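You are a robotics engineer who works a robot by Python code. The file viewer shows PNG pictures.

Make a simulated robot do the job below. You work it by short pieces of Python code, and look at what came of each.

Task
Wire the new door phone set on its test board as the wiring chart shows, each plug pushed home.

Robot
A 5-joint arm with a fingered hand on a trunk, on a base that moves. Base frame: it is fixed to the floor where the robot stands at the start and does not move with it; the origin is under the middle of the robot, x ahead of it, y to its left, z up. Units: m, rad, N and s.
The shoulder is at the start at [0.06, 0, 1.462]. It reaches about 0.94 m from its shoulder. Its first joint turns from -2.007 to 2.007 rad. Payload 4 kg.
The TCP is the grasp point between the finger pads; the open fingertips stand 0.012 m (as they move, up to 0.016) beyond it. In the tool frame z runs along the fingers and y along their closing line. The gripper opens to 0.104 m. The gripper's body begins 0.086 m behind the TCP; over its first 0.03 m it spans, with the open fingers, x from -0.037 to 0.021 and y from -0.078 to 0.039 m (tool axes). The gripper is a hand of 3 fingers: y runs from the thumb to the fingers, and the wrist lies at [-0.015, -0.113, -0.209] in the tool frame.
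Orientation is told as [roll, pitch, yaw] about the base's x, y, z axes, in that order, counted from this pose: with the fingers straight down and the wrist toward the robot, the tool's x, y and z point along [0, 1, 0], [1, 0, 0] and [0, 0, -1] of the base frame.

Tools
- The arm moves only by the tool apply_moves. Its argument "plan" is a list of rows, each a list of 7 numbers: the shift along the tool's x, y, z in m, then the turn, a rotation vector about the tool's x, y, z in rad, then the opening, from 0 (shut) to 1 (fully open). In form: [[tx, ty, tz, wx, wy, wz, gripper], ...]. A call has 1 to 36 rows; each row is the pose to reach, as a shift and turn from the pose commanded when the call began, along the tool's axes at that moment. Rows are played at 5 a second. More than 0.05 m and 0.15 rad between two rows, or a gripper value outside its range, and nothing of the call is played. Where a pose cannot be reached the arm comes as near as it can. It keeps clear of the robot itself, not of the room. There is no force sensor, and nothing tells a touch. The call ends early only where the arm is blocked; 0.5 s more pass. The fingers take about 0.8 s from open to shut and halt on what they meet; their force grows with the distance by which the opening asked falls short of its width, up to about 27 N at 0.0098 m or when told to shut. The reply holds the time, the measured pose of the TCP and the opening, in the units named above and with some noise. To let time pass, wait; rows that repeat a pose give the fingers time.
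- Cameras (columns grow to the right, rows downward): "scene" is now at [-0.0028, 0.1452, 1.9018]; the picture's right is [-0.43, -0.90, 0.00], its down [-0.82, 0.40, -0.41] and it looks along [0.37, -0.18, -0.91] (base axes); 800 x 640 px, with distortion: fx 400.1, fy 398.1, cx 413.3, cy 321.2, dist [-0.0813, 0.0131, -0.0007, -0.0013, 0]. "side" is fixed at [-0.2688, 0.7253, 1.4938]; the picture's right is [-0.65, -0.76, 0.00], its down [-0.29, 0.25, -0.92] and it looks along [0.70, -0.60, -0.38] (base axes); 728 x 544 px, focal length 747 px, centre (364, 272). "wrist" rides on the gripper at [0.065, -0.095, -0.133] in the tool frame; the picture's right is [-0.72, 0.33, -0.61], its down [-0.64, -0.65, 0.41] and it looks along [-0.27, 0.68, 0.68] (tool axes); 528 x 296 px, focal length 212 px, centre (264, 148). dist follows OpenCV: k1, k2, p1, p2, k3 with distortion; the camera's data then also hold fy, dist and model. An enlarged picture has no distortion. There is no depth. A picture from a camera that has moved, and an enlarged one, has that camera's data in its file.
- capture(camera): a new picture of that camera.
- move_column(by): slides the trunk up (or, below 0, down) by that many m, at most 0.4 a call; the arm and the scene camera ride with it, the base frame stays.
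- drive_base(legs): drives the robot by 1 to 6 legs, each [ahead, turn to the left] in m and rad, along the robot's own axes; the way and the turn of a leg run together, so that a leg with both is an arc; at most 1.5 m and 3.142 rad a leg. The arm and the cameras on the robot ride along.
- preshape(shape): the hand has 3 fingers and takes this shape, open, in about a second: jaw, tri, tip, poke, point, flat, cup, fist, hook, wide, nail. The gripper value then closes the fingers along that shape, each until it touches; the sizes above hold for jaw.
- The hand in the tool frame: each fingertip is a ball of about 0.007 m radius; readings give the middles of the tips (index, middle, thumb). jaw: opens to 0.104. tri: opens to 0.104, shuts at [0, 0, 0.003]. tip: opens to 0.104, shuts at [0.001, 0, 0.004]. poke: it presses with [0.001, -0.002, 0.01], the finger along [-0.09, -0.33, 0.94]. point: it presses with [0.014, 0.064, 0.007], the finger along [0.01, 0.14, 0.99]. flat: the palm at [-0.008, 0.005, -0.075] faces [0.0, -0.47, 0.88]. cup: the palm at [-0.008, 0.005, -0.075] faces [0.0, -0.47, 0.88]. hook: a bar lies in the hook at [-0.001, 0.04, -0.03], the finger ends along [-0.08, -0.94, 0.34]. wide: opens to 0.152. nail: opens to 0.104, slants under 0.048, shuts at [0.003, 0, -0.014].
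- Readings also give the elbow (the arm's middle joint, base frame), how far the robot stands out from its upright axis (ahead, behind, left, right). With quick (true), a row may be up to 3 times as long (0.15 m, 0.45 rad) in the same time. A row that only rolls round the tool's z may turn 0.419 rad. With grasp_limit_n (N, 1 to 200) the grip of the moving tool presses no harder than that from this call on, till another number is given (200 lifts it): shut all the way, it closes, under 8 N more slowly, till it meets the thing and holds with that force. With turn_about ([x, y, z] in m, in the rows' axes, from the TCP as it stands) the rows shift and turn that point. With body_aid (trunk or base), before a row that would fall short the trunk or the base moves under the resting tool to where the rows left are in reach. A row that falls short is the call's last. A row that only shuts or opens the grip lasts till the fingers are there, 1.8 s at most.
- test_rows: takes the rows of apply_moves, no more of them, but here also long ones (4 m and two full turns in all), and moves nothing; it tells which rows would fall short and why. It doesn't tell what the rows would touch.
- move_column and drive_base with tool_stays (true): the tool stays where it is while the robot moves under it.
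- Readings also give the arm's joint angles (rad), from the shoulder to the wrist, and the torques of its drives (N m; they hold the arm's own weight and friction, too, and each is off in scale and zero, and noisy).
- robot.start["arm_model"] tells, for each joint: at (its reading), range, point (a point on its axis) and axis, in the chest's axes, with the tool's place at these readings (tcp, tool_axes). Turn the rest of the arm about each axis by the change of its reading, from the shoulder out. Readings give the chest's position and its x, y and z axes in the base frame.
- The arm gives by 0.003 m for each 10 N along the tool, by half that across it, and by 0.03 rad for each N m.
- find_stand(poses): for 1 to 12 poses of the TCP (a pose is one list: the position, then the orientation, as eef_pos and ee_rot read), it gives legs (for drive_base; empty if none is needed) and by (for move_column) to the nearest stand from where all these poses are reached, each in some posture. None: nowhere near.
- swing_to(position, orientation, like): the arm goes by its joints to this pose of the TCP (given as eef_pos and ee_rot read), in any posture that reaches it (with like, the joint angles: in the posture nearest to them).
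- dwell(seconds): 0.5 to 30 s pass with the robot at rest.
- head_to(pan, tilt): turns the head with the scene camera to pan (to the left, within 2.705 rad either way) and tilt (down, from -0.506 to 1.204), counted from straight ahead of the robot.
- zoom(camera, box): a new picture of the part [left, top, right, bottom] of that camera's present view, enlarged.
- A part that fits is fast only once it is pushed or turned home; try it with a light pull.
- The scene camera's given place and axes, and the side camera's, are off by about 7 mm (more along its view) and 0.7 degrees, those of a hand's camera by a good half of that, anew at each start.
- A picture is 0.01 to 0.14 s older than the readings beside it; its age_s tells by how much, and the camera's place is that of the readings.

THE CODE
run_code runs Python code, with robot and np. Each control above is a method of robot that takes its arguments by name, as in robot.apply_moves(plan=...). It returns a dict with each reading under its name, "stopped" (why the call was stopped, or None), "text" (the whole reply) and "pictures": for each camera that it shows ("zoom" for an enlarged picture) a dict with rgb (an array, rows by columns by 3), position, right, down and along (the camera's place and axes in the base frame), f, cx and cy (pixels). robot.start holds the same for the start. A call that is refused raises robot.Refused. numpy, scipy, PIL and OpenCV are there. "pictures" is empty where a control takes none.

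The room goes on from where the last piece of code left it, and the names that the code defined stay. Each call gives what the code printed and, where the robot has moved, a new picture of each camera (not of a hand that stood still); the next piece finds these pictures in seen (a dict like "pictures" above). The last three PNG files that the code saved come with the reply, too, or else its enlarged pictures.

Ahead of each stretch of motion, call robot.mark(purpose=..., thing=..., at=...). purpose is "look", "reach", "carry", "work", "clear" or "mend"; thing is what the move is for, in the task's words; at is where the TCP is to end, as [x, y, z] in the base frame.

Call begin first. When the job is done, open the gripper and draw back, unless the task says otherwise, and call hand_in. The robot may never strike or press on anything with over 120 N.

Request:
begin()

```text
The code runs in /workdir/runs/start0.
t: 0.0
eef_pos: [0.3103, -0.1391, 1.0211]
ee_rot: [0.046, -0.484, -0.613]
width: 0.1034
shape: jaw
fingertips: [[0.0063, 0.0581, 0.0033], [-0.0109, 0.0588, 0.0038], [0.0002, -0.0591, 0.0026]]
joint angles: [0.571, 1.621, 0.0, 2.398, 0.0, -2.011, 0.047]
joint torques: [0.52, -11.83, 0.26, 3.96, -0.12, -0.9, -0.06]
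elbow: [0.3452, -0.1802, 1.4081]
trunk travel left (down, up): [-0.975, 0.015]
robot x, y, heading: [-0.0007, -0.0011, -0.003]
stands out: [0.428, 0.286, 0.326, 0.326]
chest position: [0.0006, -0.0002, 1.462]
chest axes: [[1.0, 0.0, 0.0], [0.0, 1.0, 0.0], [0.0, 0.0, 1.0]]
head pan, tilt: [-0.45, 1.143]
at 0 s; pictures: scene, wrist, side
```

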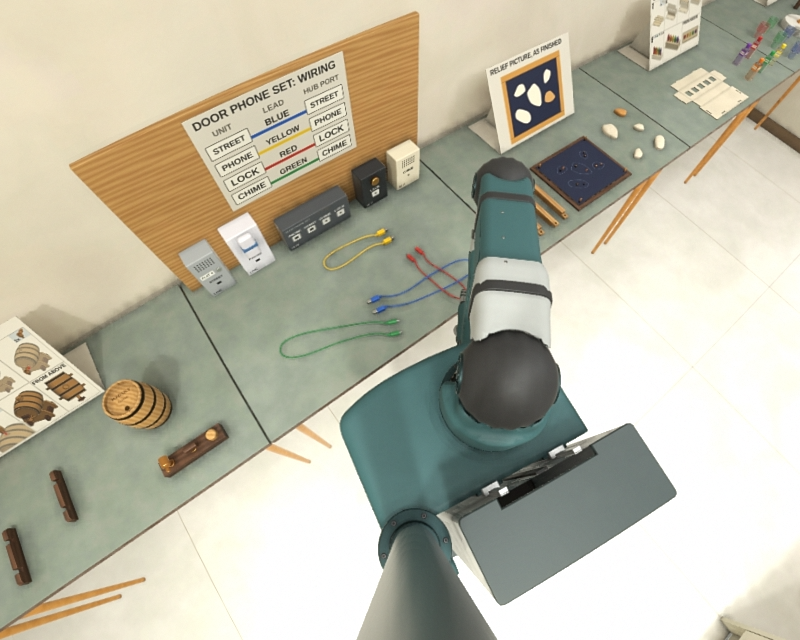

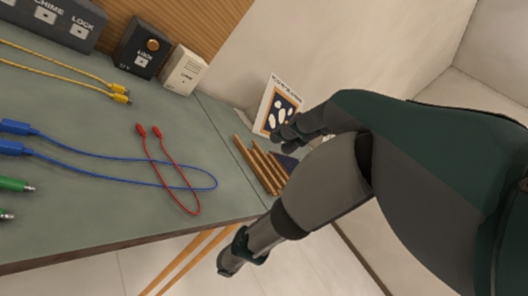

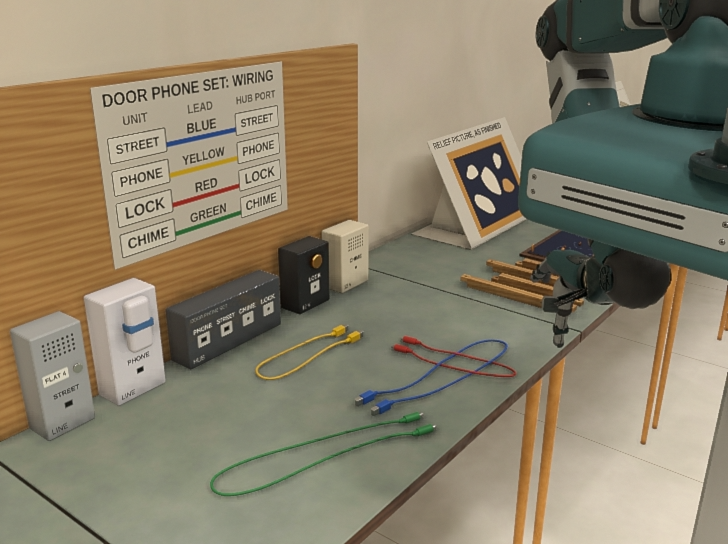

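```python
import pprint
print({k:(v if k not in ('pictures','text') else None) for k,v in robot.start.items()})
for k,v in robot.start['pictures'].items():
    print(k,{a:(b if a!='rgb' else b.shape) for a,b in v.items()})
z=robot.zoom(camera='side',box=[0,200,390,490])
z=robot.zoom(camera='side',box=[190,300,530,520])
z=robot.zoom(camera='scene',box=[160,120,480,380])
```

```text
{'stopped': None, 'text': None, 't': 0.0, 'eef_pos': [0.3103, -0.1391, 1.0211], 'ee_rot': [0.046, -0.484, -0.613], 'width': 0.1034, 'shape': 'jaw', 'fingertips': [[0.0063, 0.0581, 0.0033], [-0.0109, 0.0588, 0.0038], [0.0002, -0.0591, 0.0026]], 'joint angles': [0.571, 1.621, 0.0, 2.398, 0.0, -2.011, 0.047], 'joint torques': [0.52, -11.83, 0.26, 3.96, -0.12, -0.9, -0.06], 'elbow': [0.3452, -0.1802, 1.4081], 'trunk travel left (down, up)': [-0.975, 0.015], 'robot x, y, heading': [-0.0007, -0.0011, -0.003], 'stands out': [0.428, 0.286, 0.326, 0.326], 'chest position': [0.0006, -0.0002, 1.462], 'chest axes': [[1.0, 0.0, 0.0], [0.0, 1.0, 0.0], [0.0, 0.0, 1.0]], 'head pan, tilt': [-0.45, 1.143], 'pictures': None, 'arm_model': {'at': [0.56985, 1.62211, 0.0, 2.39861, 0.0, -2.0101, 0.04643], 'range': [[-1.95477, 1.95477], [-0.31416, 2.70526], [0.0, 0.0], [0.03491, 2.56563], [0.0, 0.0], [-2.00713, 2.00713], [-3.00197, 3.00197]], 'point': [[0.06, 0.0, -0.0999], [0.06, 0.0, 0.0001], [0.1456, -0.0549, -0.0052], [0.3437, -0.1818, -0.0547], [0.2902, -0.1475, -0.1558], [0.1338, -0.0473, -0.3096], [0.1871, -0.0815, -0.3394]], 'axis': [[0.0, 0.0, -1.0], [0.5395, 0.842, 0.0], [0.0, 0.0, 0.0], [0.5395, 0.842, 0.0], [0.0, 0.0, 0.0], [0.5395, 0.842, 0.0], [0.7618, -0.4882, -0.4259]], 'slides': [False, False, False, False, False, False, False], 'tcp': [0.3098, -0.1402, -0.4411], 'tool_axes': [[0.5556, 0.8304, 0.042],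 [0.7245, -0.5083, 0.4655], [0.4079, -0.2282, -0.8841]]}}
scene {'position': array([-0.0028,  0.1452,  1.9018]), 'right': array([-0.4348, -0.9005,  0.    ]), 'down': array([-0.8193,  0.3956, -0.415 ]), 'along': array([ 0.3737, -0.1805, -0.9098]), 'f': 400.1, 'cx': 413.3, 'cy': 321.2, 'fy': 398.1, 'dist': array([-0.0813,  0.0131, -0.0007, -0.0013,  0.    ]), 'model': 'radial', 'age_s': 0.041, 'rgb': (640, 800, 3)}
wrist {'position': array([ 0.2219, -0.0089,  1.0976]), 'right': array([-0.4128, -0.6228,  0.6646]), 'down': array([-0.6649, -0.2927, -0.6872]), 'along': array([ 0.6225, -0.7255, -0.2933]), 'f': 212.2, 'cx': 264.0, 'cy': 148.0, 'age_s': 0.025, 'rgb': (296, 528, 3)}
side {'position': array([-0.2688,  0.7253,  1.4938]), 'right': array([-0.6548, -0.7558,  0.    ]), 'down': array([-0.2906,  0.2518, -0.9231]), 'along': array([ 0.6977, -0.6044, -0.3845]), 'f': 747.3, 'cx': 364.0, 'cy': 272.0, 'age_s': 0.015, 'rgb': (544, 728, 3)}
at 0 s; pictures: 002_zoom.png, 003_zoom.png, 004_zoom.png
```

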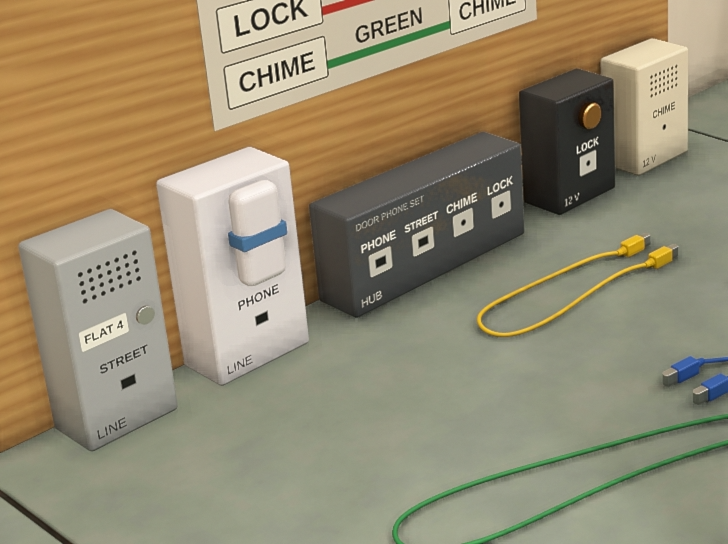

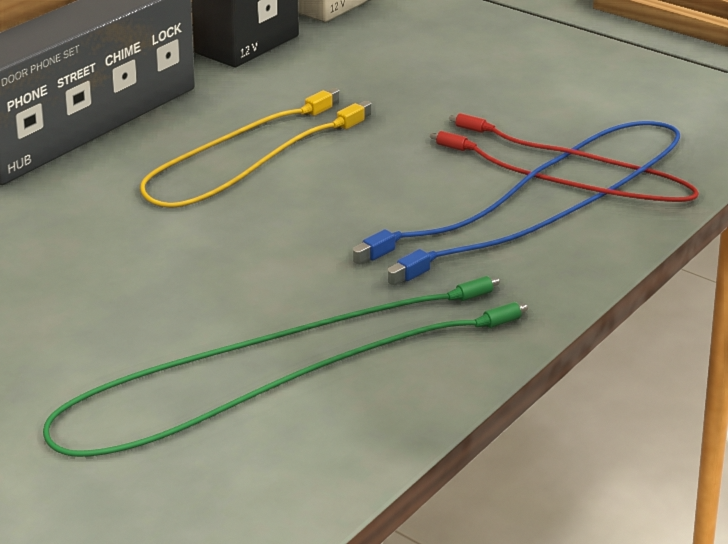

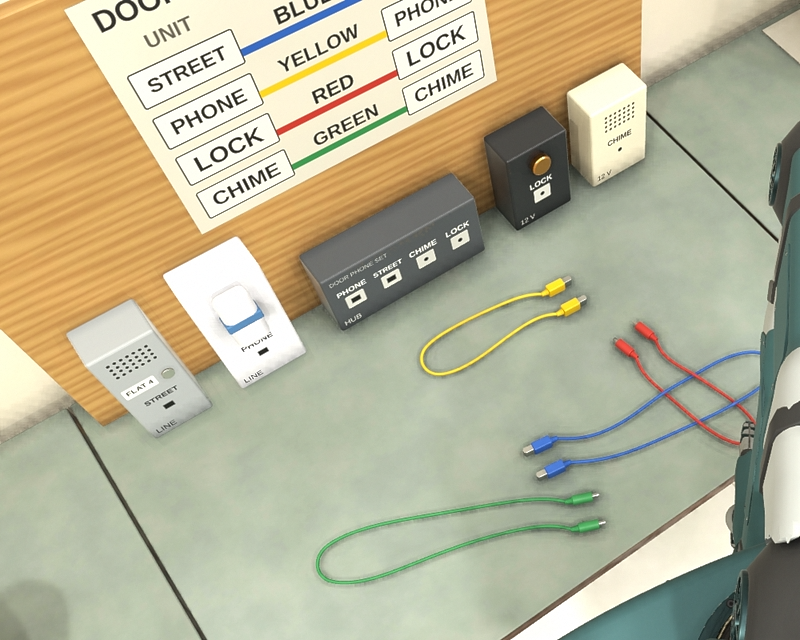

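```python
import cv2, json
from PIL import Image
Z={}
def zm(cam,box,name=None):
    r=robot.zoom(camera=cam,box=box)
    p=r['pictures']['zoom']
    if name: Z[name]=p
    return p
def save(p,fn,scale=1):
    im=p['rgb'] if isinstance(p,dict) else p
    im=Image.fromarray(np.asarray(im).astype(np.uint8))
    if scale!=1: im=im.resize((int(im.width*scale),int(im.height*scale)),Image.LANCZOS)
    im.save(fn)
p=zm('side',[170,280,291,371],'s_hub');print({a:(b if a!='rgb' else b.shape) for a,b in p.items()})
p=zm('side',[310,300,431,391],'s_yr')
p=zm('side',[335,365,456,456],'s_bg')
```

```text
{'position': array([-0.2688,  0.7253,  1.4938]), 'right': array([-0.6548, -0.7558,  0.    ]), 'down': array([-0.2906,  0.2518, -0.9231]), 'along': array([ 0.6977, -0.6044, -0.3845]), 'f': 4467.5, 'cx': 1162.1, 'cy': -47.8, 'age_s': 0.015, 'rgb': (544, 728, 3)}
at 0 s; pictures: 005_zoom.png, 006_zoom.png, 007_zoom.png
```

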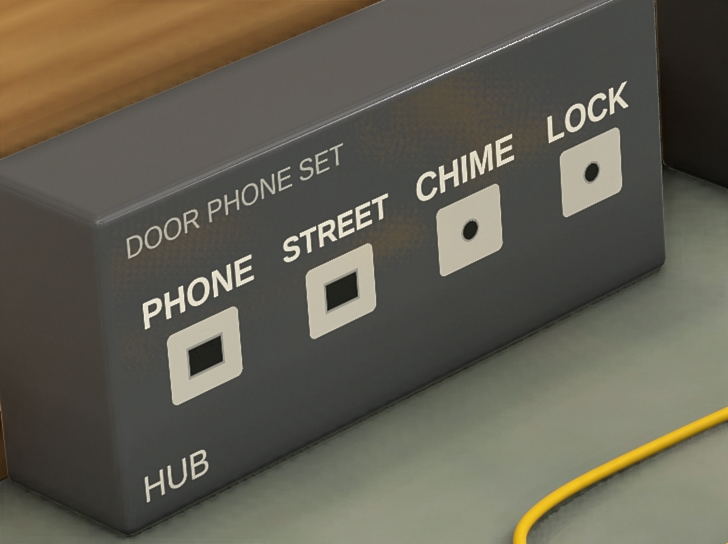

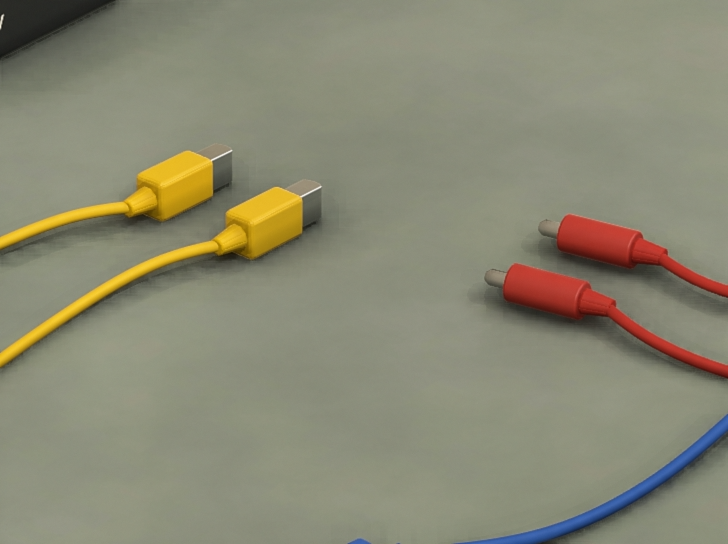

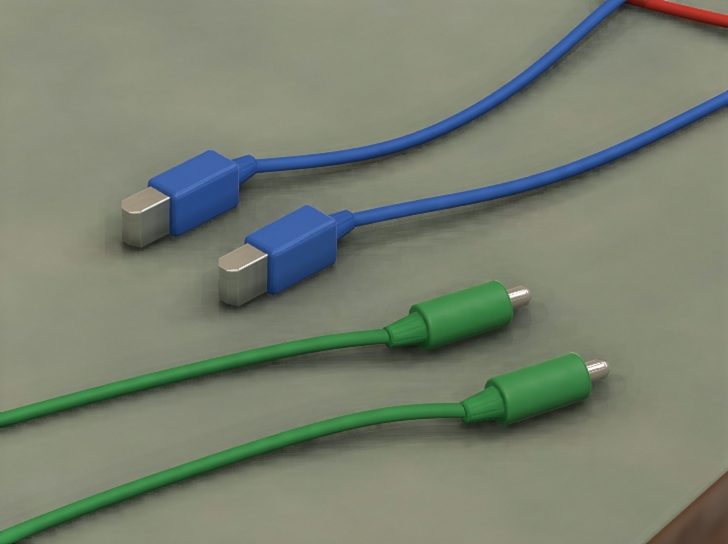

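```python
p=zm('scene',[260,165,393,272],'c_hub');print({a:(b if a!='rgb' else b.shape) for a,b in p.items()})
p=zm('scene',[340,200,473,307],'c_yr')
p=zm('scene',[330,260,463,367],'c_bg')
```

```text
{'position': array([-0.0028,  0.1452,  1.9018]), 'right': array([-0.4348, -0.9005,  0.    ]), 'down': array([-0.8193,  0.3956, -0.415 ]), 'along': array([ 0.3737, -0.1805, -0.9098]), 'f': 2305.4, 'cx': 909.7, 'cy': 925.0, 'age_s': 0.041, 'rgb': (640, 800, 3)}
at 0 s; pictures: 008_zoom.png, 009_zoom.png, 010_zoom.png
```

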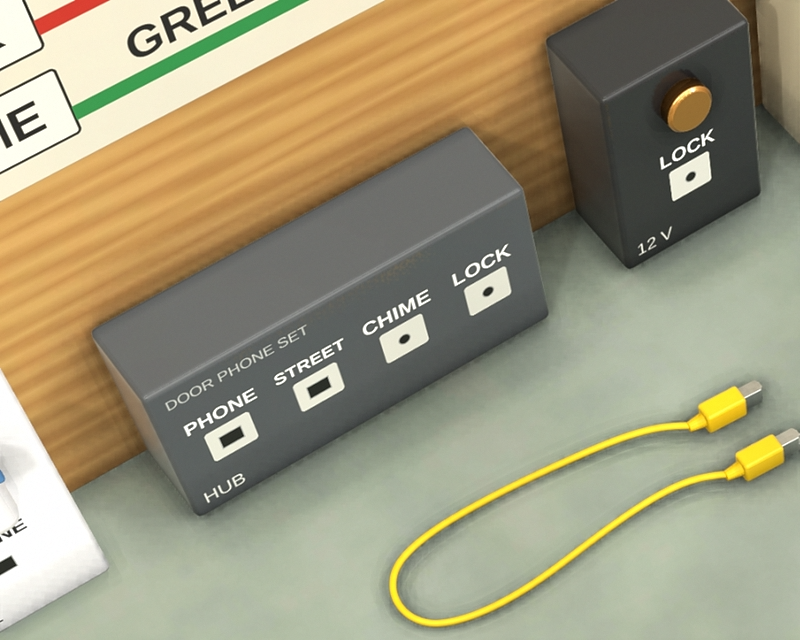

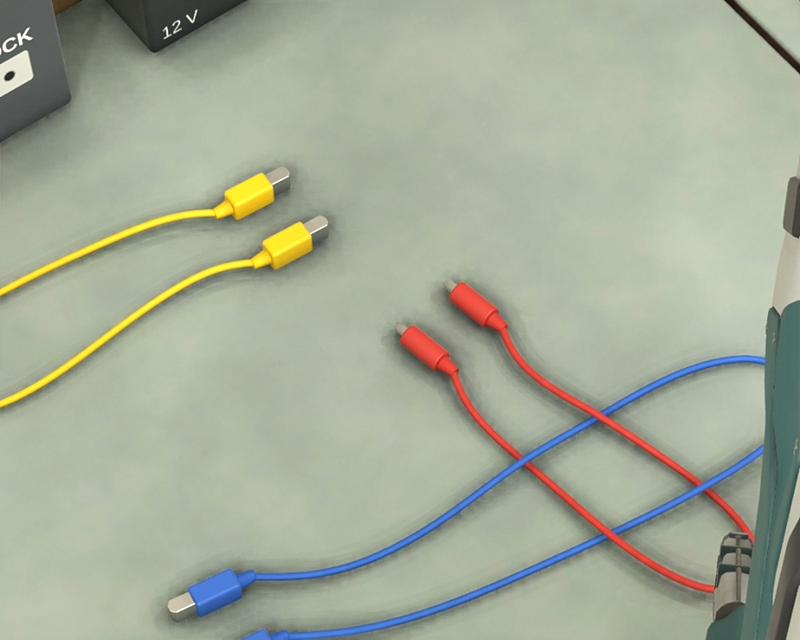

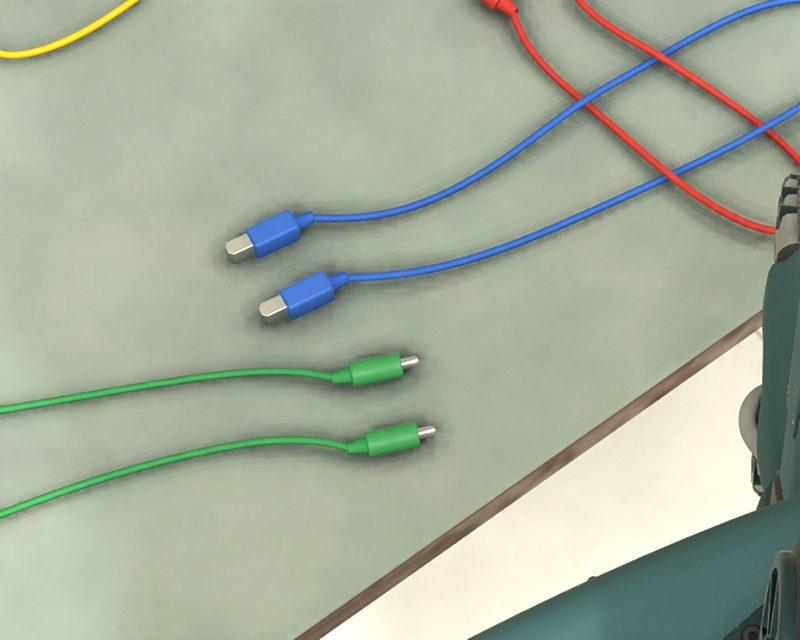

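```python
p=zm('side',[40,345,161,436],'s_u1')
p=zm('side',[275,225,396,316],'s_u2')
p=zm('scene',[175,200,308,307],'c_u1')
```

```text
at 0 s; pictures: 011_zoom.png, 012_zoom.png, 013_zoom.png
```

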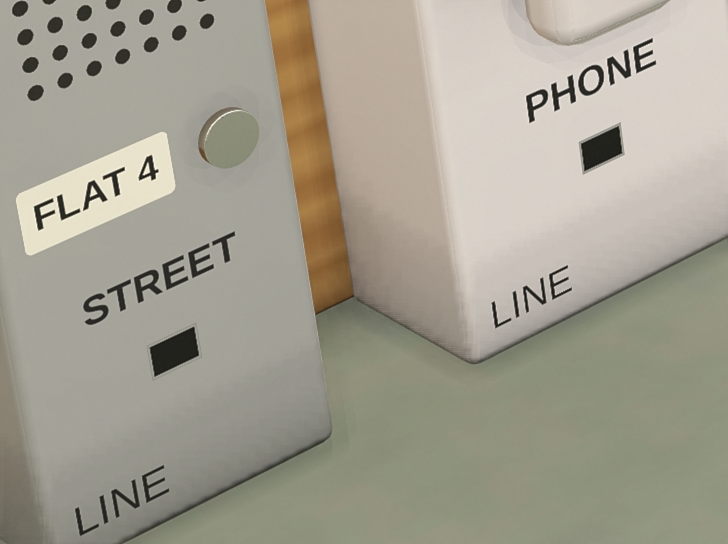

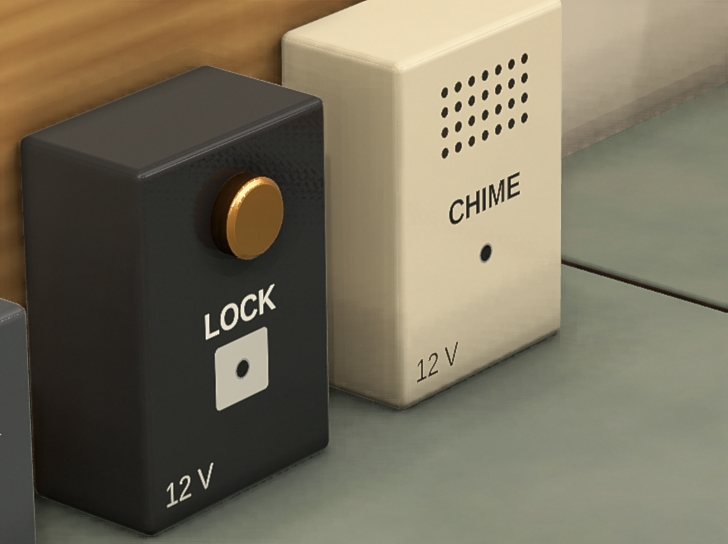

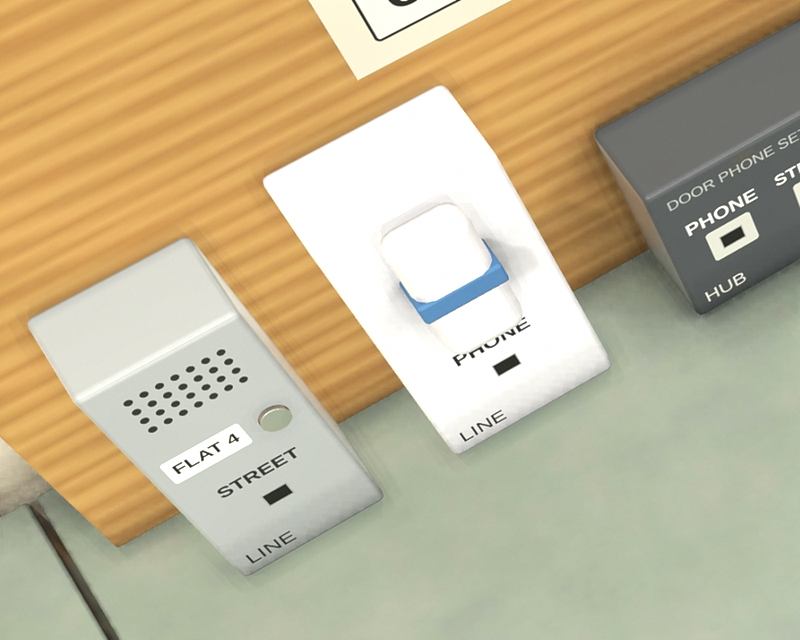

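```python
p=zm('scene',[320,125,453,232],'c_u2')
p=zm('side',[405,315,526,406],'s_cross')
p=zm('wrist',[0,60,240,240],'w_0')
```

```text
at 0 s; pictures: 014_zoom.png, 015_zoom.png, 016_zoom.png
```

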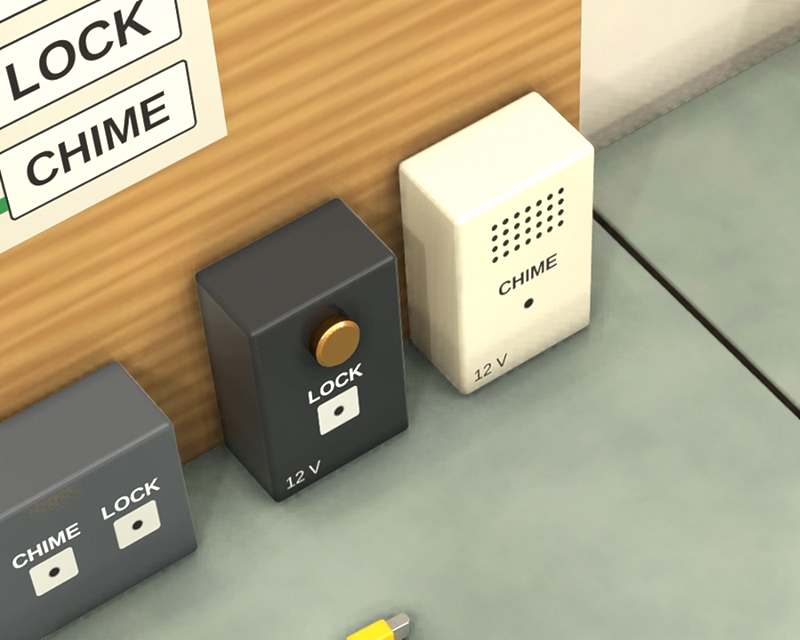

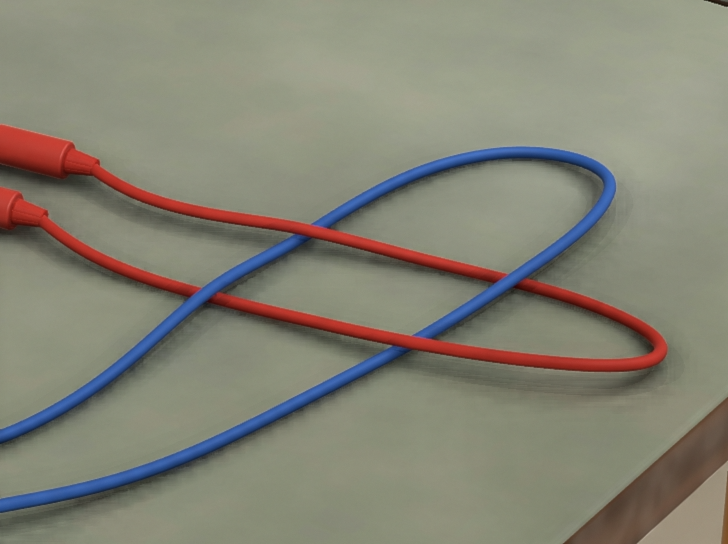

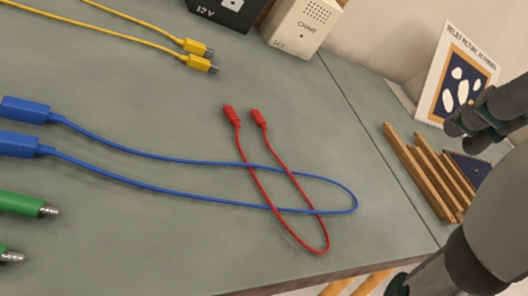

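```python
def ray(p,u,v):
    fy=p.get('fy',p['f'])
    x=(u-p['cx'])/p['f']; y=(v-p['cy'])/fy
    if 'dist' in p and p['dist'] is not None and np.any(np.asarray(p['dist'])!=0):
        K=np.array([[p['f'],0,p['cx']],[0,fy,p['cy']],[0,0,1.]])
        x,y=cv2.undistortPoints(np.array([[[u,v]]],float),K,np.asarray(p['dist'],float))[0,0]
    d=np.asarray(p['right'])*x+np.asarray(p['down'])*y+np.asarray(p['along'])
    return np.asarray(p['position'],float),d/np.linalg.norm(d)
def proj(p,X):
    X=np.asarray(X,float); d=X-np.asarray(p['position'])
    x=d@p['right']/(d@p['along']); y=d@p['down']/(d@p['along'])
    fy=p.get('fy',p['f'])
    if 'dist' in p and p['dist'] is not None:
        k1,k2,p1,p2,k3=p['dist']; r2=x*x+y*y; s=1+k1*r2+k2*r2*r2+k3*r2**3
        x,y=x*s+2*p1*x*y+p2*(r2+2*x*x), y*s+p1*(r2+2*y*y)+2*p2*x*y
    return np.stack([p['cx']+p['f']*x,p['cy']+fy*y],-1)
def tri(rays):
    A=np.zeros((3,3));b=np.zeros(3)
    for o,d in rays:
        M=np.eye(3)-np.outer(d,d);A+=M;b+=M@o
    X=np.linalg.solve(A,b)
    return X,[float(np.linalg.norm(np.cross(X-o,d))) for o,d in rays]
def hit(p,u,v,z):
    o,d=ray(p,u,v); return o+d*(z-o[2])/d[2]
obs={
'hPHONE':[('s_hub',206,356),('c_hub',231.5,436.5)],
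'hSTREET':[('s_hub',341.5,291),('c_hub',318.5,387)],
'hCHIME':[('s_hub',470,230),('c_hub',404,339.5)],
'hLOCK':[('s_hub',591.5,172),('c_hub',488,292)],
'uSTREET':[('s_u1',175,351.5),('c_u1',278,494.5)],
'uPHONE':[('s_u1',602,148),('c_u1',507,364.5)],
'uLOCK':[('s_u2',242.5,368.5),('c_u2',339,411)],
'uCHIME':[('s_u2',486,253),('c_u2',529,303.5)],
'hub_bl':[('s_hub',130,536),('c_hub',200,516)],
'hub_br':[('s_hub',665,265),('c_hub',549,316)],
'hub_tl':[('s_hub',98,222),('c_hub',145,399)],
'lock_bl':[('s_u2',150,536),('c_u2',278,501)],
'chime_bl':[('s_u2',403,409),('c_u2',465,394)],
'phone_bl':[('s_u1',476,363),('c_u1',457,454)],
'Y1rear':[('s_yr',128,208),('c_yr',215,213)],
'Y2rear':[('s_yr',217,246),('c_yr',253,262)],
'R1rear':[('s_yr',612,307),('c_yr',454,371)],
'R2rear':[('s_yr',665,257),('c_yr',503,327)],
'R1tip':[('s_yr',486,276),('c_yr',398,326)],
'R2tip':[('s_yr',540,227),('c_yr',447,283)],
'B1rear':[('s_bg',255,165),('c_bg',313,218)],
'B2rear':[('s_bg',353,219),('c_bg',348,278)],
'G1rear':[('s_bg',386,337),('c_bg',333,378)],
'G2rear':[('s_bg',464,410),('c_bg',349,448)],
'G1tip':[('s_bg',529,293),('c_bg',418,360)],
'G2tip':[('s_bg',607,367),('c_bg',435,430)],
}
P={}
for k,o in obs.items():
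    X,e=tri([ray(Z[n],u,v) for n,u,v in o]);P[k]=X
    print(k,X.round(4),np.round(e,4))
```

```text
hPHONE [0.8618 0.1437 0.845 ] [0.0036 0.0036]
hSTREET [0.8726 0.0886 0.8451] [0.0037 0.0037]
hCHIME [0.8828 0.0336 0.8453] [0.0037 0.0037]
hLOCK [ 0.8938 -0.0219  0.8452] [0.0037 0.0037]
uSTREET [0.8079 0.4165 0.8453] [0.003 0.003]
uPHONE [0.8345 0.2828 0.8451] [0.0032 0.0032]
uLOCK [ 0.9218 -0.1616  0.8446] [0.004 0.004]
uCHIME [ 0.949  -0.2999  0.8444] [0.0042 0.0042]
hub_bl [0.8568 0.1779 0.796 ] [0.0038 0.0038]
hub_br [ 0.9034 -0.0561  0.7953] [0.0038 0.0038]
hub_tl [0.8569 0.1773 0.9037] [0.0032 0.0032]
lock_bl [ 0.9172 -0.1145  0.7941] [0.0042 0.0042]
chime_bl [ 0.9434 -0.2528  0.7946] [0.0047 0.0047]
phone_bl [0.8265 0.3313 0.7972] [0.0037 0.0037]
Y1rear [ 0.7892 -0.0988  0.8009] [0.0039 0.0039]
Y2rear [ 0.7495 -0.1047  0.8003] [0.0039 0.0039]
R1rear [ 0.6355 -0.1754  0.7992] [0.0042 0.0042]
R2rear [ 0.6494 -0.2129  0.7989] [0.0046 0.0046]
R1tip [ 0.677  -0.1599  0.7986] [0.0031 0.0031]
R2tip [ 0.691  -0.1972  0.7984] [0.0033 0.0033]
B1rear [ 0.5657 -0.0238  0.8007] [0.0036 0.0036]
B2rear [ 0.5258 -0.0258  0.8006] [0.0034 0.0034]
G1rear [0.4792 0.0044 0.7975] [0.0028 0.0028]
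G2rear [0.44   0.013  0.7982] [0.0029 0.0029]
G1tip [ 0.4684 -0.039   0.7986] [0.0035 0.0035]
G2tip [ 0.4298 -0.0304  0.7978] [0.0034 0.0034]
at 0 s; pictures: none, as the robot has not moved
```

```python
def crop(p,box,s):
    im=Image.fromarray(np.asarray(p['rgb']).astype(np.uint8)).crop(box)
    return np.array(im.resize((im.width*s,im.height*s),Image.BICUBIC))
save(crop(Z['s_bg'],(100,130,380,330),4),'a.png')
save(crop(Z['c_bg'],(210,195,370,335),6),'b.png')
save(crop(Z['s_yr'],(110,120,340,280),4),'c.png')
```

```text
at 0 s; pictures: a.png, b.png, c.png
```

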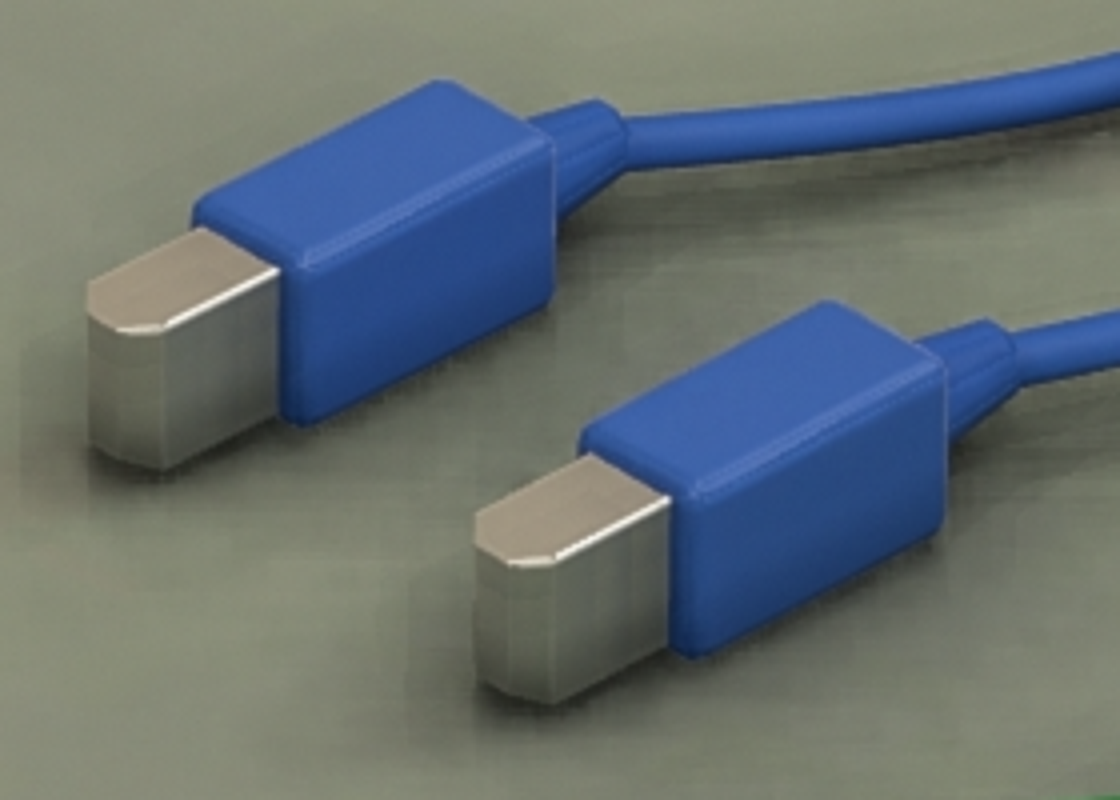

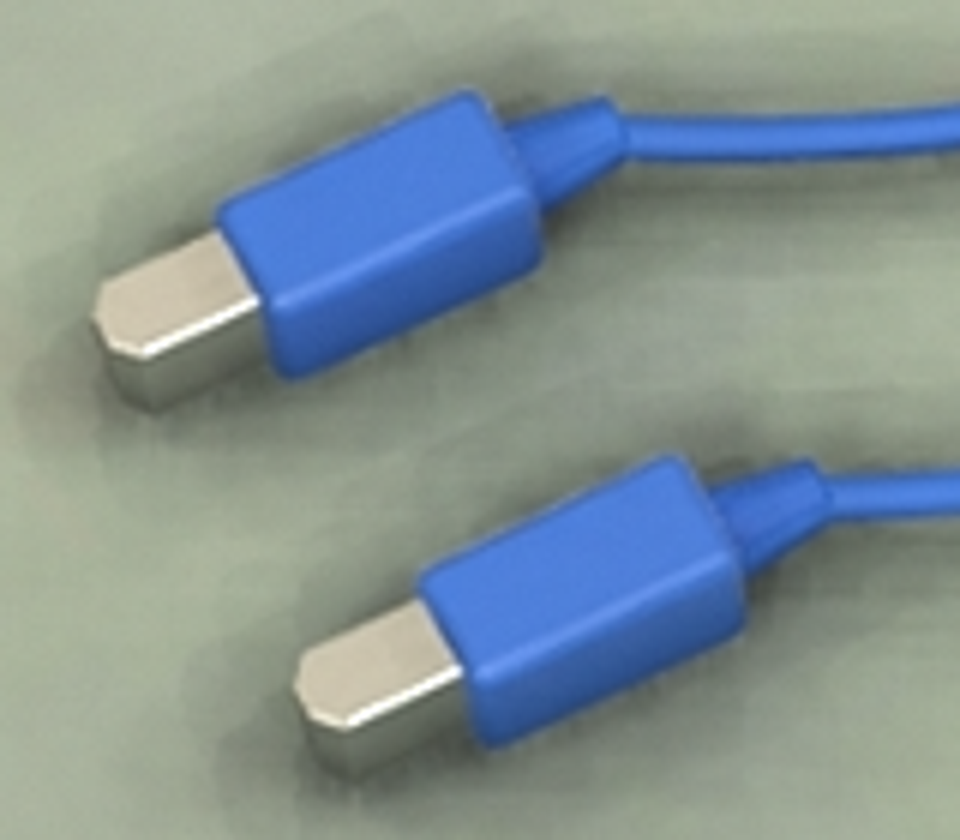

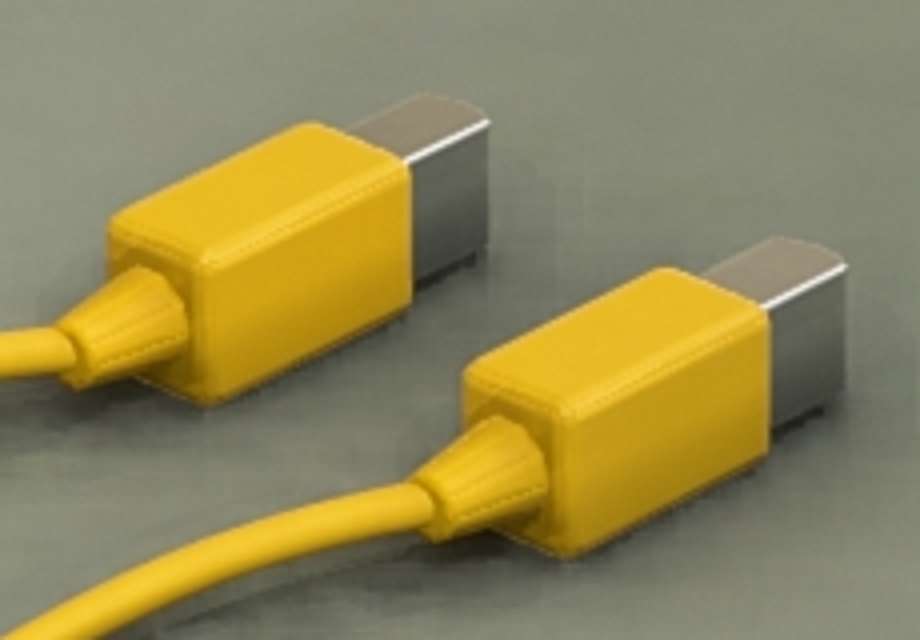

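```python
def sb(u,v): return ('s_bg',100+(u+.5)/4-.5,130+(v+.5)/4-.5)
def cb(u,v): return ('c_bg',210+(u+.5)/6-.5,195+(v+.5)/6-.5)
o={'root_far':[sb(204,227),cb(218,230)],'root_near':[sb(279,268),cb(259,300)],
'sh_near_top':[sb(165,325),cb(145,353)],'sh_near_bot':[sb(162,470),cb(150,412)],'sh_far_top':[sb(88,283),cb(108,272)],
'tip_near':[sb(118,331),cb(108,347)],'tip_far':[sb(87,312),cb(93,315)],
'b_front_near_top':[sb(303,262),cb(278,305)],'b_front_near_bot':[sb(303,428),cb(290,380)],'b_rear_near_top':[sb(550,138),cb(528,188)],'b_rear_far_top':[sb(441,78),cb(472,87)],'b_front_far_top':[sb(193,205),cb(215,208)]}
Q={k:tri([ray(Z[n],u,v) for n,u,v in oo])[0] for k,oo in o.items()}
for k in Q: print(k,((Q[k]-Q['root_near'])*1000).round(1))
# socket sizes on the face plane
ang=np.arctan2(P['uCHIME'][0]-P['uSTREET'][0],P['uSTREET'][1]-P['uCHIME'][1]);print(np.degrees(ang))
n=np.array([np.cos(ang),np.sin(ang),0]);l=np.array([-np.sin(ang),np.cos(ang),0])
def hitp(p,u,v,X0,nn):
    o,d=ray(p,u,v);return o+d*((X0-o)@nn)/(d@nn)
for nm,key,c in [('s_u1','uSTREET',[(150,346),(195,327),(199,357),(154,376)]),('s_u1','uPHONE',[(582,142),(620,125),(622,154),(584,171)]),('s_hub','hPHONE',[(188,348),(222,336),(224,364),(191,377)]),('s_hub','hSTREET',[(325,283),(357,271),(358,298),(327,311)])]:
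    W=np.array([hitp(Z[nm],u,v,P[key],n) for u,v in c]);W-=W.mean(0)
    print(key,[(round(w@l*1000,1),round(w[2]*1000,1)) for w in W])
for k in P: print(k, round(P[k]@n,4), round(P[k]@l,4), round(P[k][2],4))
save(crop(Z['s_hub'],(150,220,400,420),4),'a.png')
save(crop(Z['s_hub'],(420,110,640,290),4),'b.png')
save(crop(Z['s_bg'],(370,260,630,440),4),'c.png')
```

```text
root_far [ 7.8  0.4 -0.1]
root_near [0. 0. 0.]
sh_near_top [-0.4 10.9 -0.1]
sh_near_bot [  0.   11.3 -12. ]
sh_far_top [ 8.7 10.6 -1. ]
tip_near [ 1.8 13.5 -0.5]
tip_far [ 5.3 13.5 -0.6]
b_front_near_top [-1.4 -1.2  0.6]
b_front_near_bot [ -1.7  -0.9 -12.9]
b_rear_near_top [ -0.6 -25.3   0.8]
b_rear_far_top [ 10.8 -24.9   0.7]
b_front_far_top [ 9.5 -0.   0.7]
11.140797702263194
uSTREET [(np.float64(6.4), np.float64(4.9)), (np.float64(-6.8), np.float64(4.2)), (np.float64(-6.4), np.float64(-5.0)), (np.float64(6.8), np.float64(-4.2))]
uPHONE [(np.float64(6.3), np.float64(4.8)), (np.float64(-6.9), np.float64(4.5)), (np.float64(-6.3), np.float64(-4.9)), (np.float64(6.9), np.float64(-4.5))]
hPHONE [(np.float64(6.8), np.float64(5.7)), (np.float64(-6.8), np.float64(4.3)), (np.float64(-6.6), np.float64(-5.5)), (np.float64(6.7), np.float64(-4.5))]
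hSTREET [(np.float64(6.7), np.float64(5.4)), (np.float64(-6.9), np.float64(4.3)), (np.float64(-6.5), np.float64(-5.2)), (np.float64(6.8), np.float64(-4.5))]
hPHONE 0.8733 -0.0255 0.845
hSTREET 0.8733 -0.0817 0.8451
hCHIME 0.8726 -0.1376 0.8453
hLOCK 0.8727 -0.1942 0.8452
uSTREET 0.8732 0.2526 0.8453
uPHONE 0.8734 0.1163 0.8451
uLOCK 0.8732 -0.3367 0.8446
uCHIME 0.8732 -0.4776 0.8444
hub_bl 0.8751 0.009 0.796
hub_br 0.8755 -0.2296 0.7953
hub_tl 0.875 0.0084 0.9037
lock_bl 0.8778 -0.2896 0.7941
chime_bl 0.8767 -0.4303 0.7946
phone_bl 0.8749 0.1654 0.7972
Y1rear 0.7553 -0.2494 0.8009
Y2rear 0.7151 -0.2475 0.8003
R1rear 0.5896 -0.2949 0.7992
R2rear 0.596 -0.3343 0.7989
R1tip 0.6333 -0.2877 0.7986
R2tip 0.6398 -0.327 0.7984
B1rear 0.5505 -0.1326 0.8007
B2rear 0.511 -0.1269 0.8006
G1rear 0.4711 -0.0882 0.7975
G2rear 0.4343 -0.0722 0.7982
G1tip 0.452 -0.1288 0.7986
G2tip 0.4158 -0.1129 0.7978
at 0 s; pictures: a.png, b.png, c.png
```

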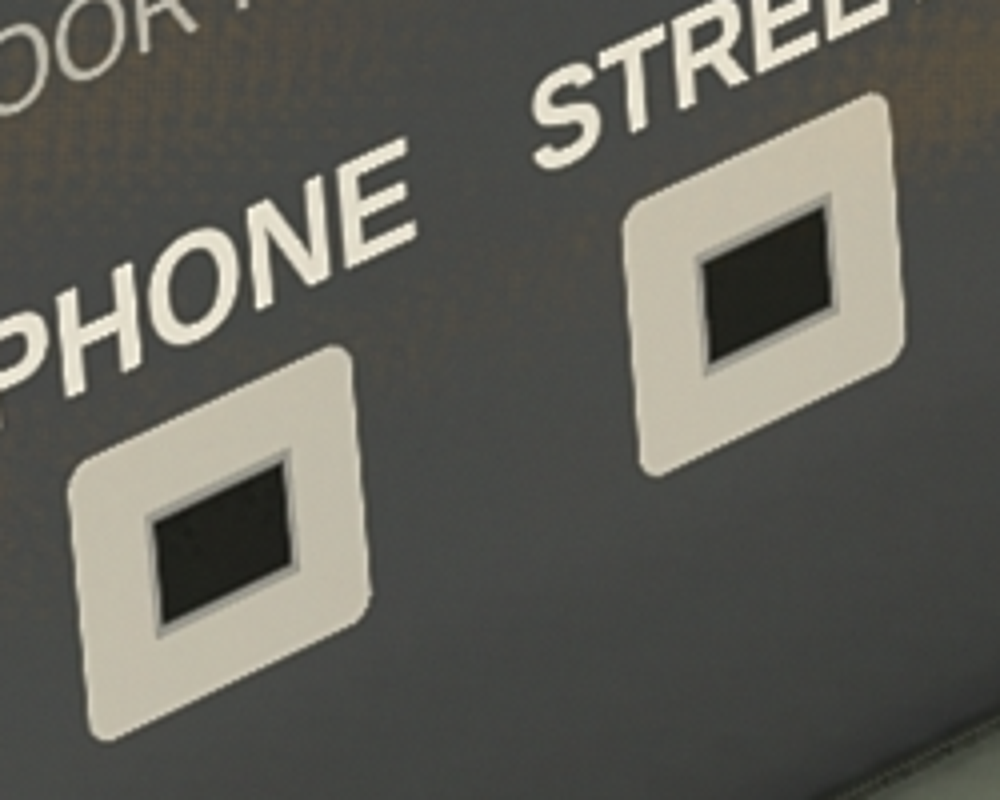

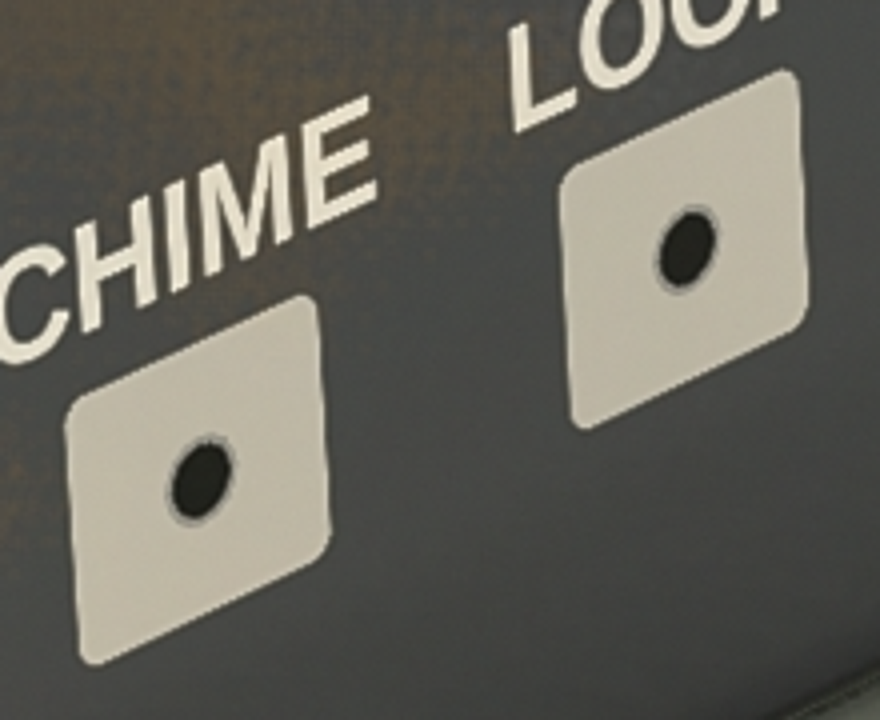

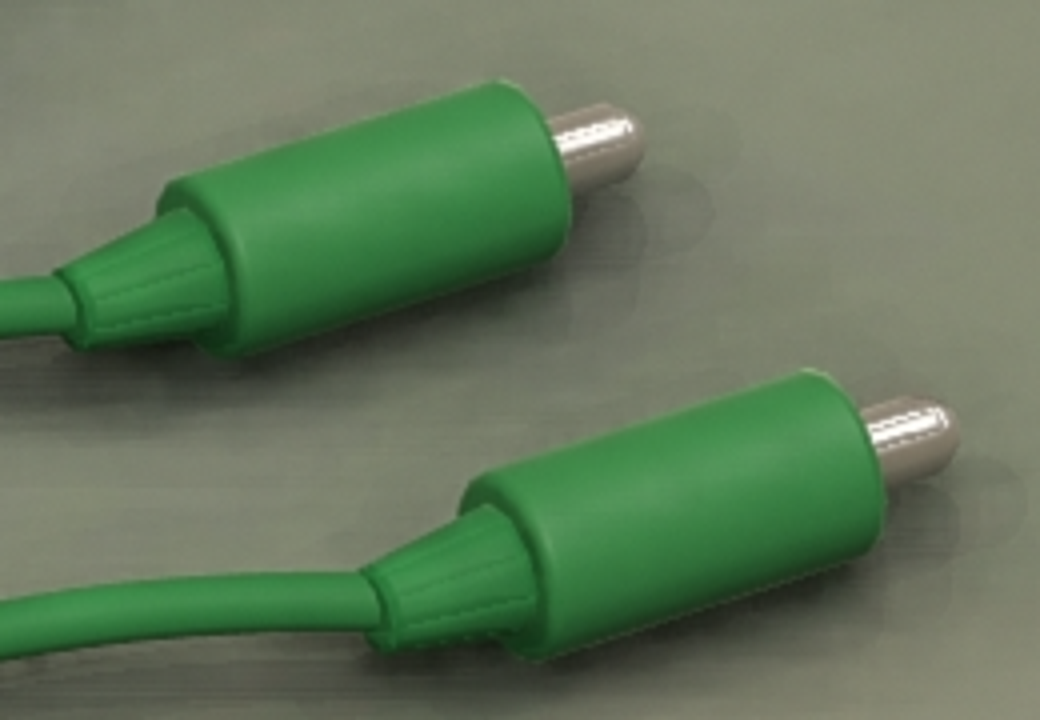

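```python
S0=robot.start['pictures']
def B(X): X=np.asarray(X); return np.array([X@n,X@l,X[2]]).round(3)
zt=0.794
for uv in [(297,640),(762,315)]: print('edge',B(hit(Z['c_bg'],*uv,zt)))
for uv in [(270,441),(181,285),(420,163),(475,212),(0,625),(690,148)]: print('tbl',uv,B(hit(S0['scene'],*uv,zt)))
for uv in [(310,461),(331,446),(594,252),(601,247),(686,182),(145,579),(121,597)]: print('foot',uv,B(hit(S0['scene'],*uv,0)))
p=zm('scene',[230,380,430,540],'c_legs')
p=zm('side',[450,0,728,544],'s_rob')
p=zm('side',[490,220,690,370],'s_hand')
```

```text
edge [0.371 0.007 0.794]
edge [ 0.371 -0.287  0.794]
tbl (270, 441) [0.375 0.367 0.794]
tbl (181, 285) [0.988 0.367 0.794]
tbl (420, 163) [ 0.941 -0.577  0.794]
tbl (475, 212) [ 0.638 -0.588  0.794]
tbl (0, 625) [0.377 1.146 0.794]
tbl (690, 148) [ 0.374 -1.531  0.794]
foot (310, 461) [ 0.438  0.422 -0.   ]
foot (331, 446) [0.438 0.308 0.   ]
foot (594, 252) [ 0.443 -1.483  0.   ]
foot (601, 247) [ 0.442 -1.544  0.   ]
foot (686, 182) [ 0.447 -2.426 -0.   ]
foot (145, 579) [0.433 1.261 0.   ]
foot (121, 597) [0.429 1.377 0.   ]
at 0 s; pictures: 017_zoom.png, 018_zoom.png, 019_zoom.png
```

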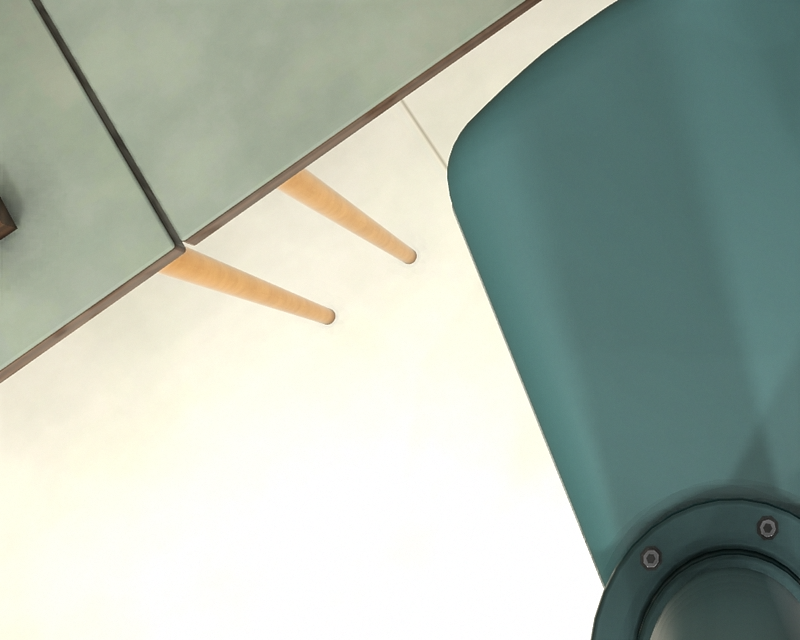

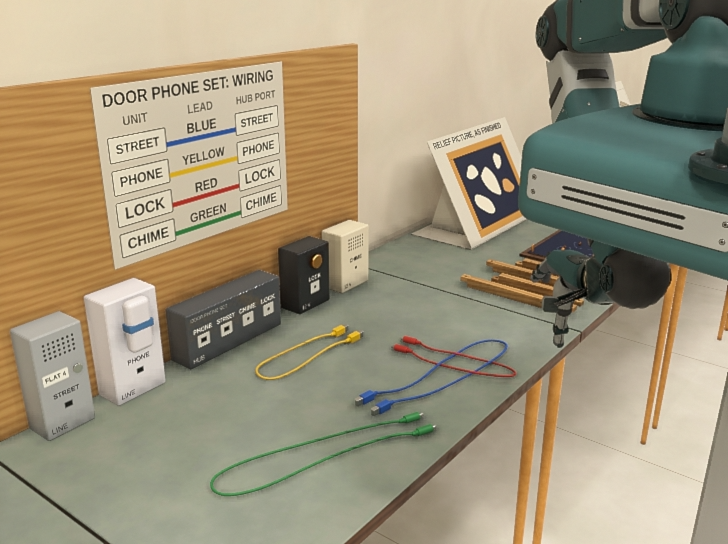

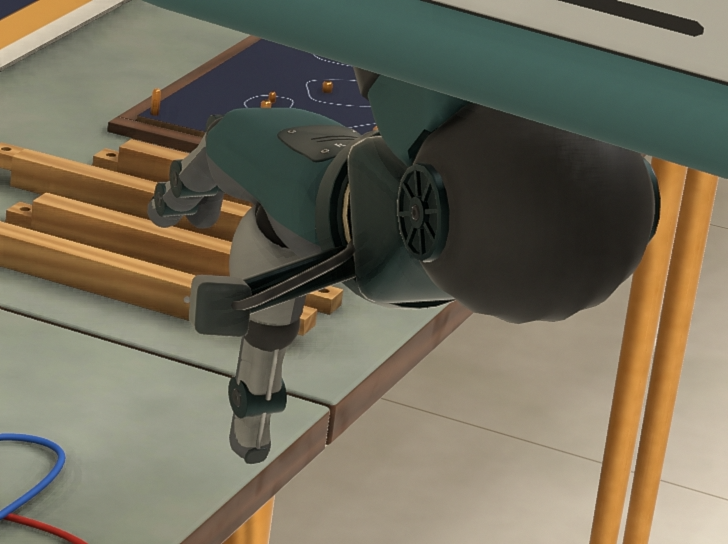

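```python
from scipy.spatial.transform import Rotation as Rot
from scipy.optimize import least_squares
np.set_printoptions(precision=4,suppress=True,linewidth=160)
AM=robot.start['arm_model']
R0=np.array([[0,1,0],[1,0,0],[0,0,-1.]]).T
def rpy2R(r): return Rot.from_euler('xyz',r).as_matrix()@R0
def R2rpy(R): return Rot.from_matrix(R@R0.T).as_euler('xyz')
print(rpy2R(robot.start['ee_rot']).T, np.array(AM['tool_axes']))
JI=[0,1,3,5,6]
qat=np.array(AM['at'])[JI];pts=np.array(AM['point'])[JI];axs=np.array(AM['axis'])[JI];axs/=np.linalg.norm(axs,axis=1)[:,None]
rng=np.array(AM['range'])[JI]
Rt0=Rot.from_matrix(np.array(AM['tool_axes']).T).as_matrix();pt0=np.array(AM['tcp'])
def Rz(a): return np.array([[np.cos(a),-np.sin(a),0],[np.sin(a),np.cos(a),0],[0,0,1.]])
def fk(q,base=(0,0,0,0),full=False):
    R=np.eye(3);t=np.zeros(3);J=[]
    for i in range(5):
        J.append(R@pts[i]+t)
        Ri=Rot.from_rotvec(axs[i]*(q[i]-qat[i])).as_matrix()
        t=R@(pts[i]-Ri@pts[i])+t;R=R@Ri
    Rb=Rz(base[2]);tb=np.array([base[0],base[1],base[3]])
    p=Rb@(R@pt0+t)+tb;Rw=Rb@R@Rt0
    if full: return p,Rw,[Rb@j+tb for j in J]
    return p,Rw
rollax=Rt0.T@axs[4]; wr=Rt0.T@(pts[3]-pt0);print('roll axis',rollax,'wrist',wr, Rt0.T@(pts[4]-pt0))
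print('links',np.linalg.norm(pts[2]-pts[1]),np.linalg.norm(pts[3]-pts[2]))
for i in range(4):
    r=robot.capture(camera='wrist')
    print({k:v for k,v in r.items() if k not in('pictures','text')})
print(r['text'])
print(robot.test_rows(plan=[[0,0,0,0,0,0.02,1]])['text'])
print(robot.test_rows(plan=[[0,0,0,0,0,0.1,1]])['text'])
print(robot.test_rows(plan=[[0,0,0,0,0,0.3,1]]))
```

```text
[[ 0.5572  0.8294  0.0407]
 [ 0.724  -0.5092  0.4653]
 [ 0.4067 -0.2298 -0.8842]] [[ 0.5556  0.8304  0.042 ]
 [ 0.7245 -0.5083  0.4655]
 [ 0.4079 -0.2282 -0.8841]]
roll axis [-0.      0.6018  0.7986] wrist [-0.0151 -0.1135 -0.2092] [-0.0152 -0.0714 -0.1534]
links 0.34137951022286034 0.35654210130081415
{'stopped': None, 'taken': ''}
{'stopped': None, 'taken': ''}
{'stopped': None, 'taken': ''}
{'stopped': None, 'taken': ''}
taken
every row is in reach
fingertips at the last pose, as now bent (base frame): [[0.356, -0.166, 1.046], [0.347, -0.181, 1.044], [0.269, -0.11, 0.992]]
would fall short: row 1 (row 1: joint 4 at its end (1 is at the shoulder); short by 0.001 m and 0.087 rad; no clear posture reaches the last pose from here; with body_aid the robot looks for a place from which the rows are in reach)
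fingertips at the last pose, as now bent (base frame): [[0.353, -0.17, 1.046], [0.344, -0.184, 1.044], [0.271, -0.106, 0.992]]
{'stopped': None, 'text': 'would fall short: row 1 (row 1: joint 4 at its end (1 is at the shoulder); short by 0.001 m and 0.297 rad; no clear posture reaches the last pose from here; it does with the tool turned by [0.384, 0.332, 0.087] rad about the base axes; with body_aid the robot looks for a place from which the rows are in reach)\nfingertips at the last pose, as now bent (base frame): [[0.346, -0.179, 1.045], [0.334, -0.191, 1.041], [0.279, -0.098, 0.994]]', 'would fall short': 'row 1 (row 1: joint 4 at its end (1 is at the shoulder); short by 0.001 m and 0.297 rad; no clear posture reaches the last pose from here; it does with the tool turned by [0.384, 0.332, 0.087] rad about the base axes; with body_aid the robot looks for a place from which the rows are in reach)', 'fingertips at the last pose, as now bent (base frame)': [[0.346, -0.179, 1.045], [0.334, -0.191, 1.041], [0.279, -0.098, 0.994]], 'pictures': {}}
at 0 s; pictures: scene, wrist, side
```

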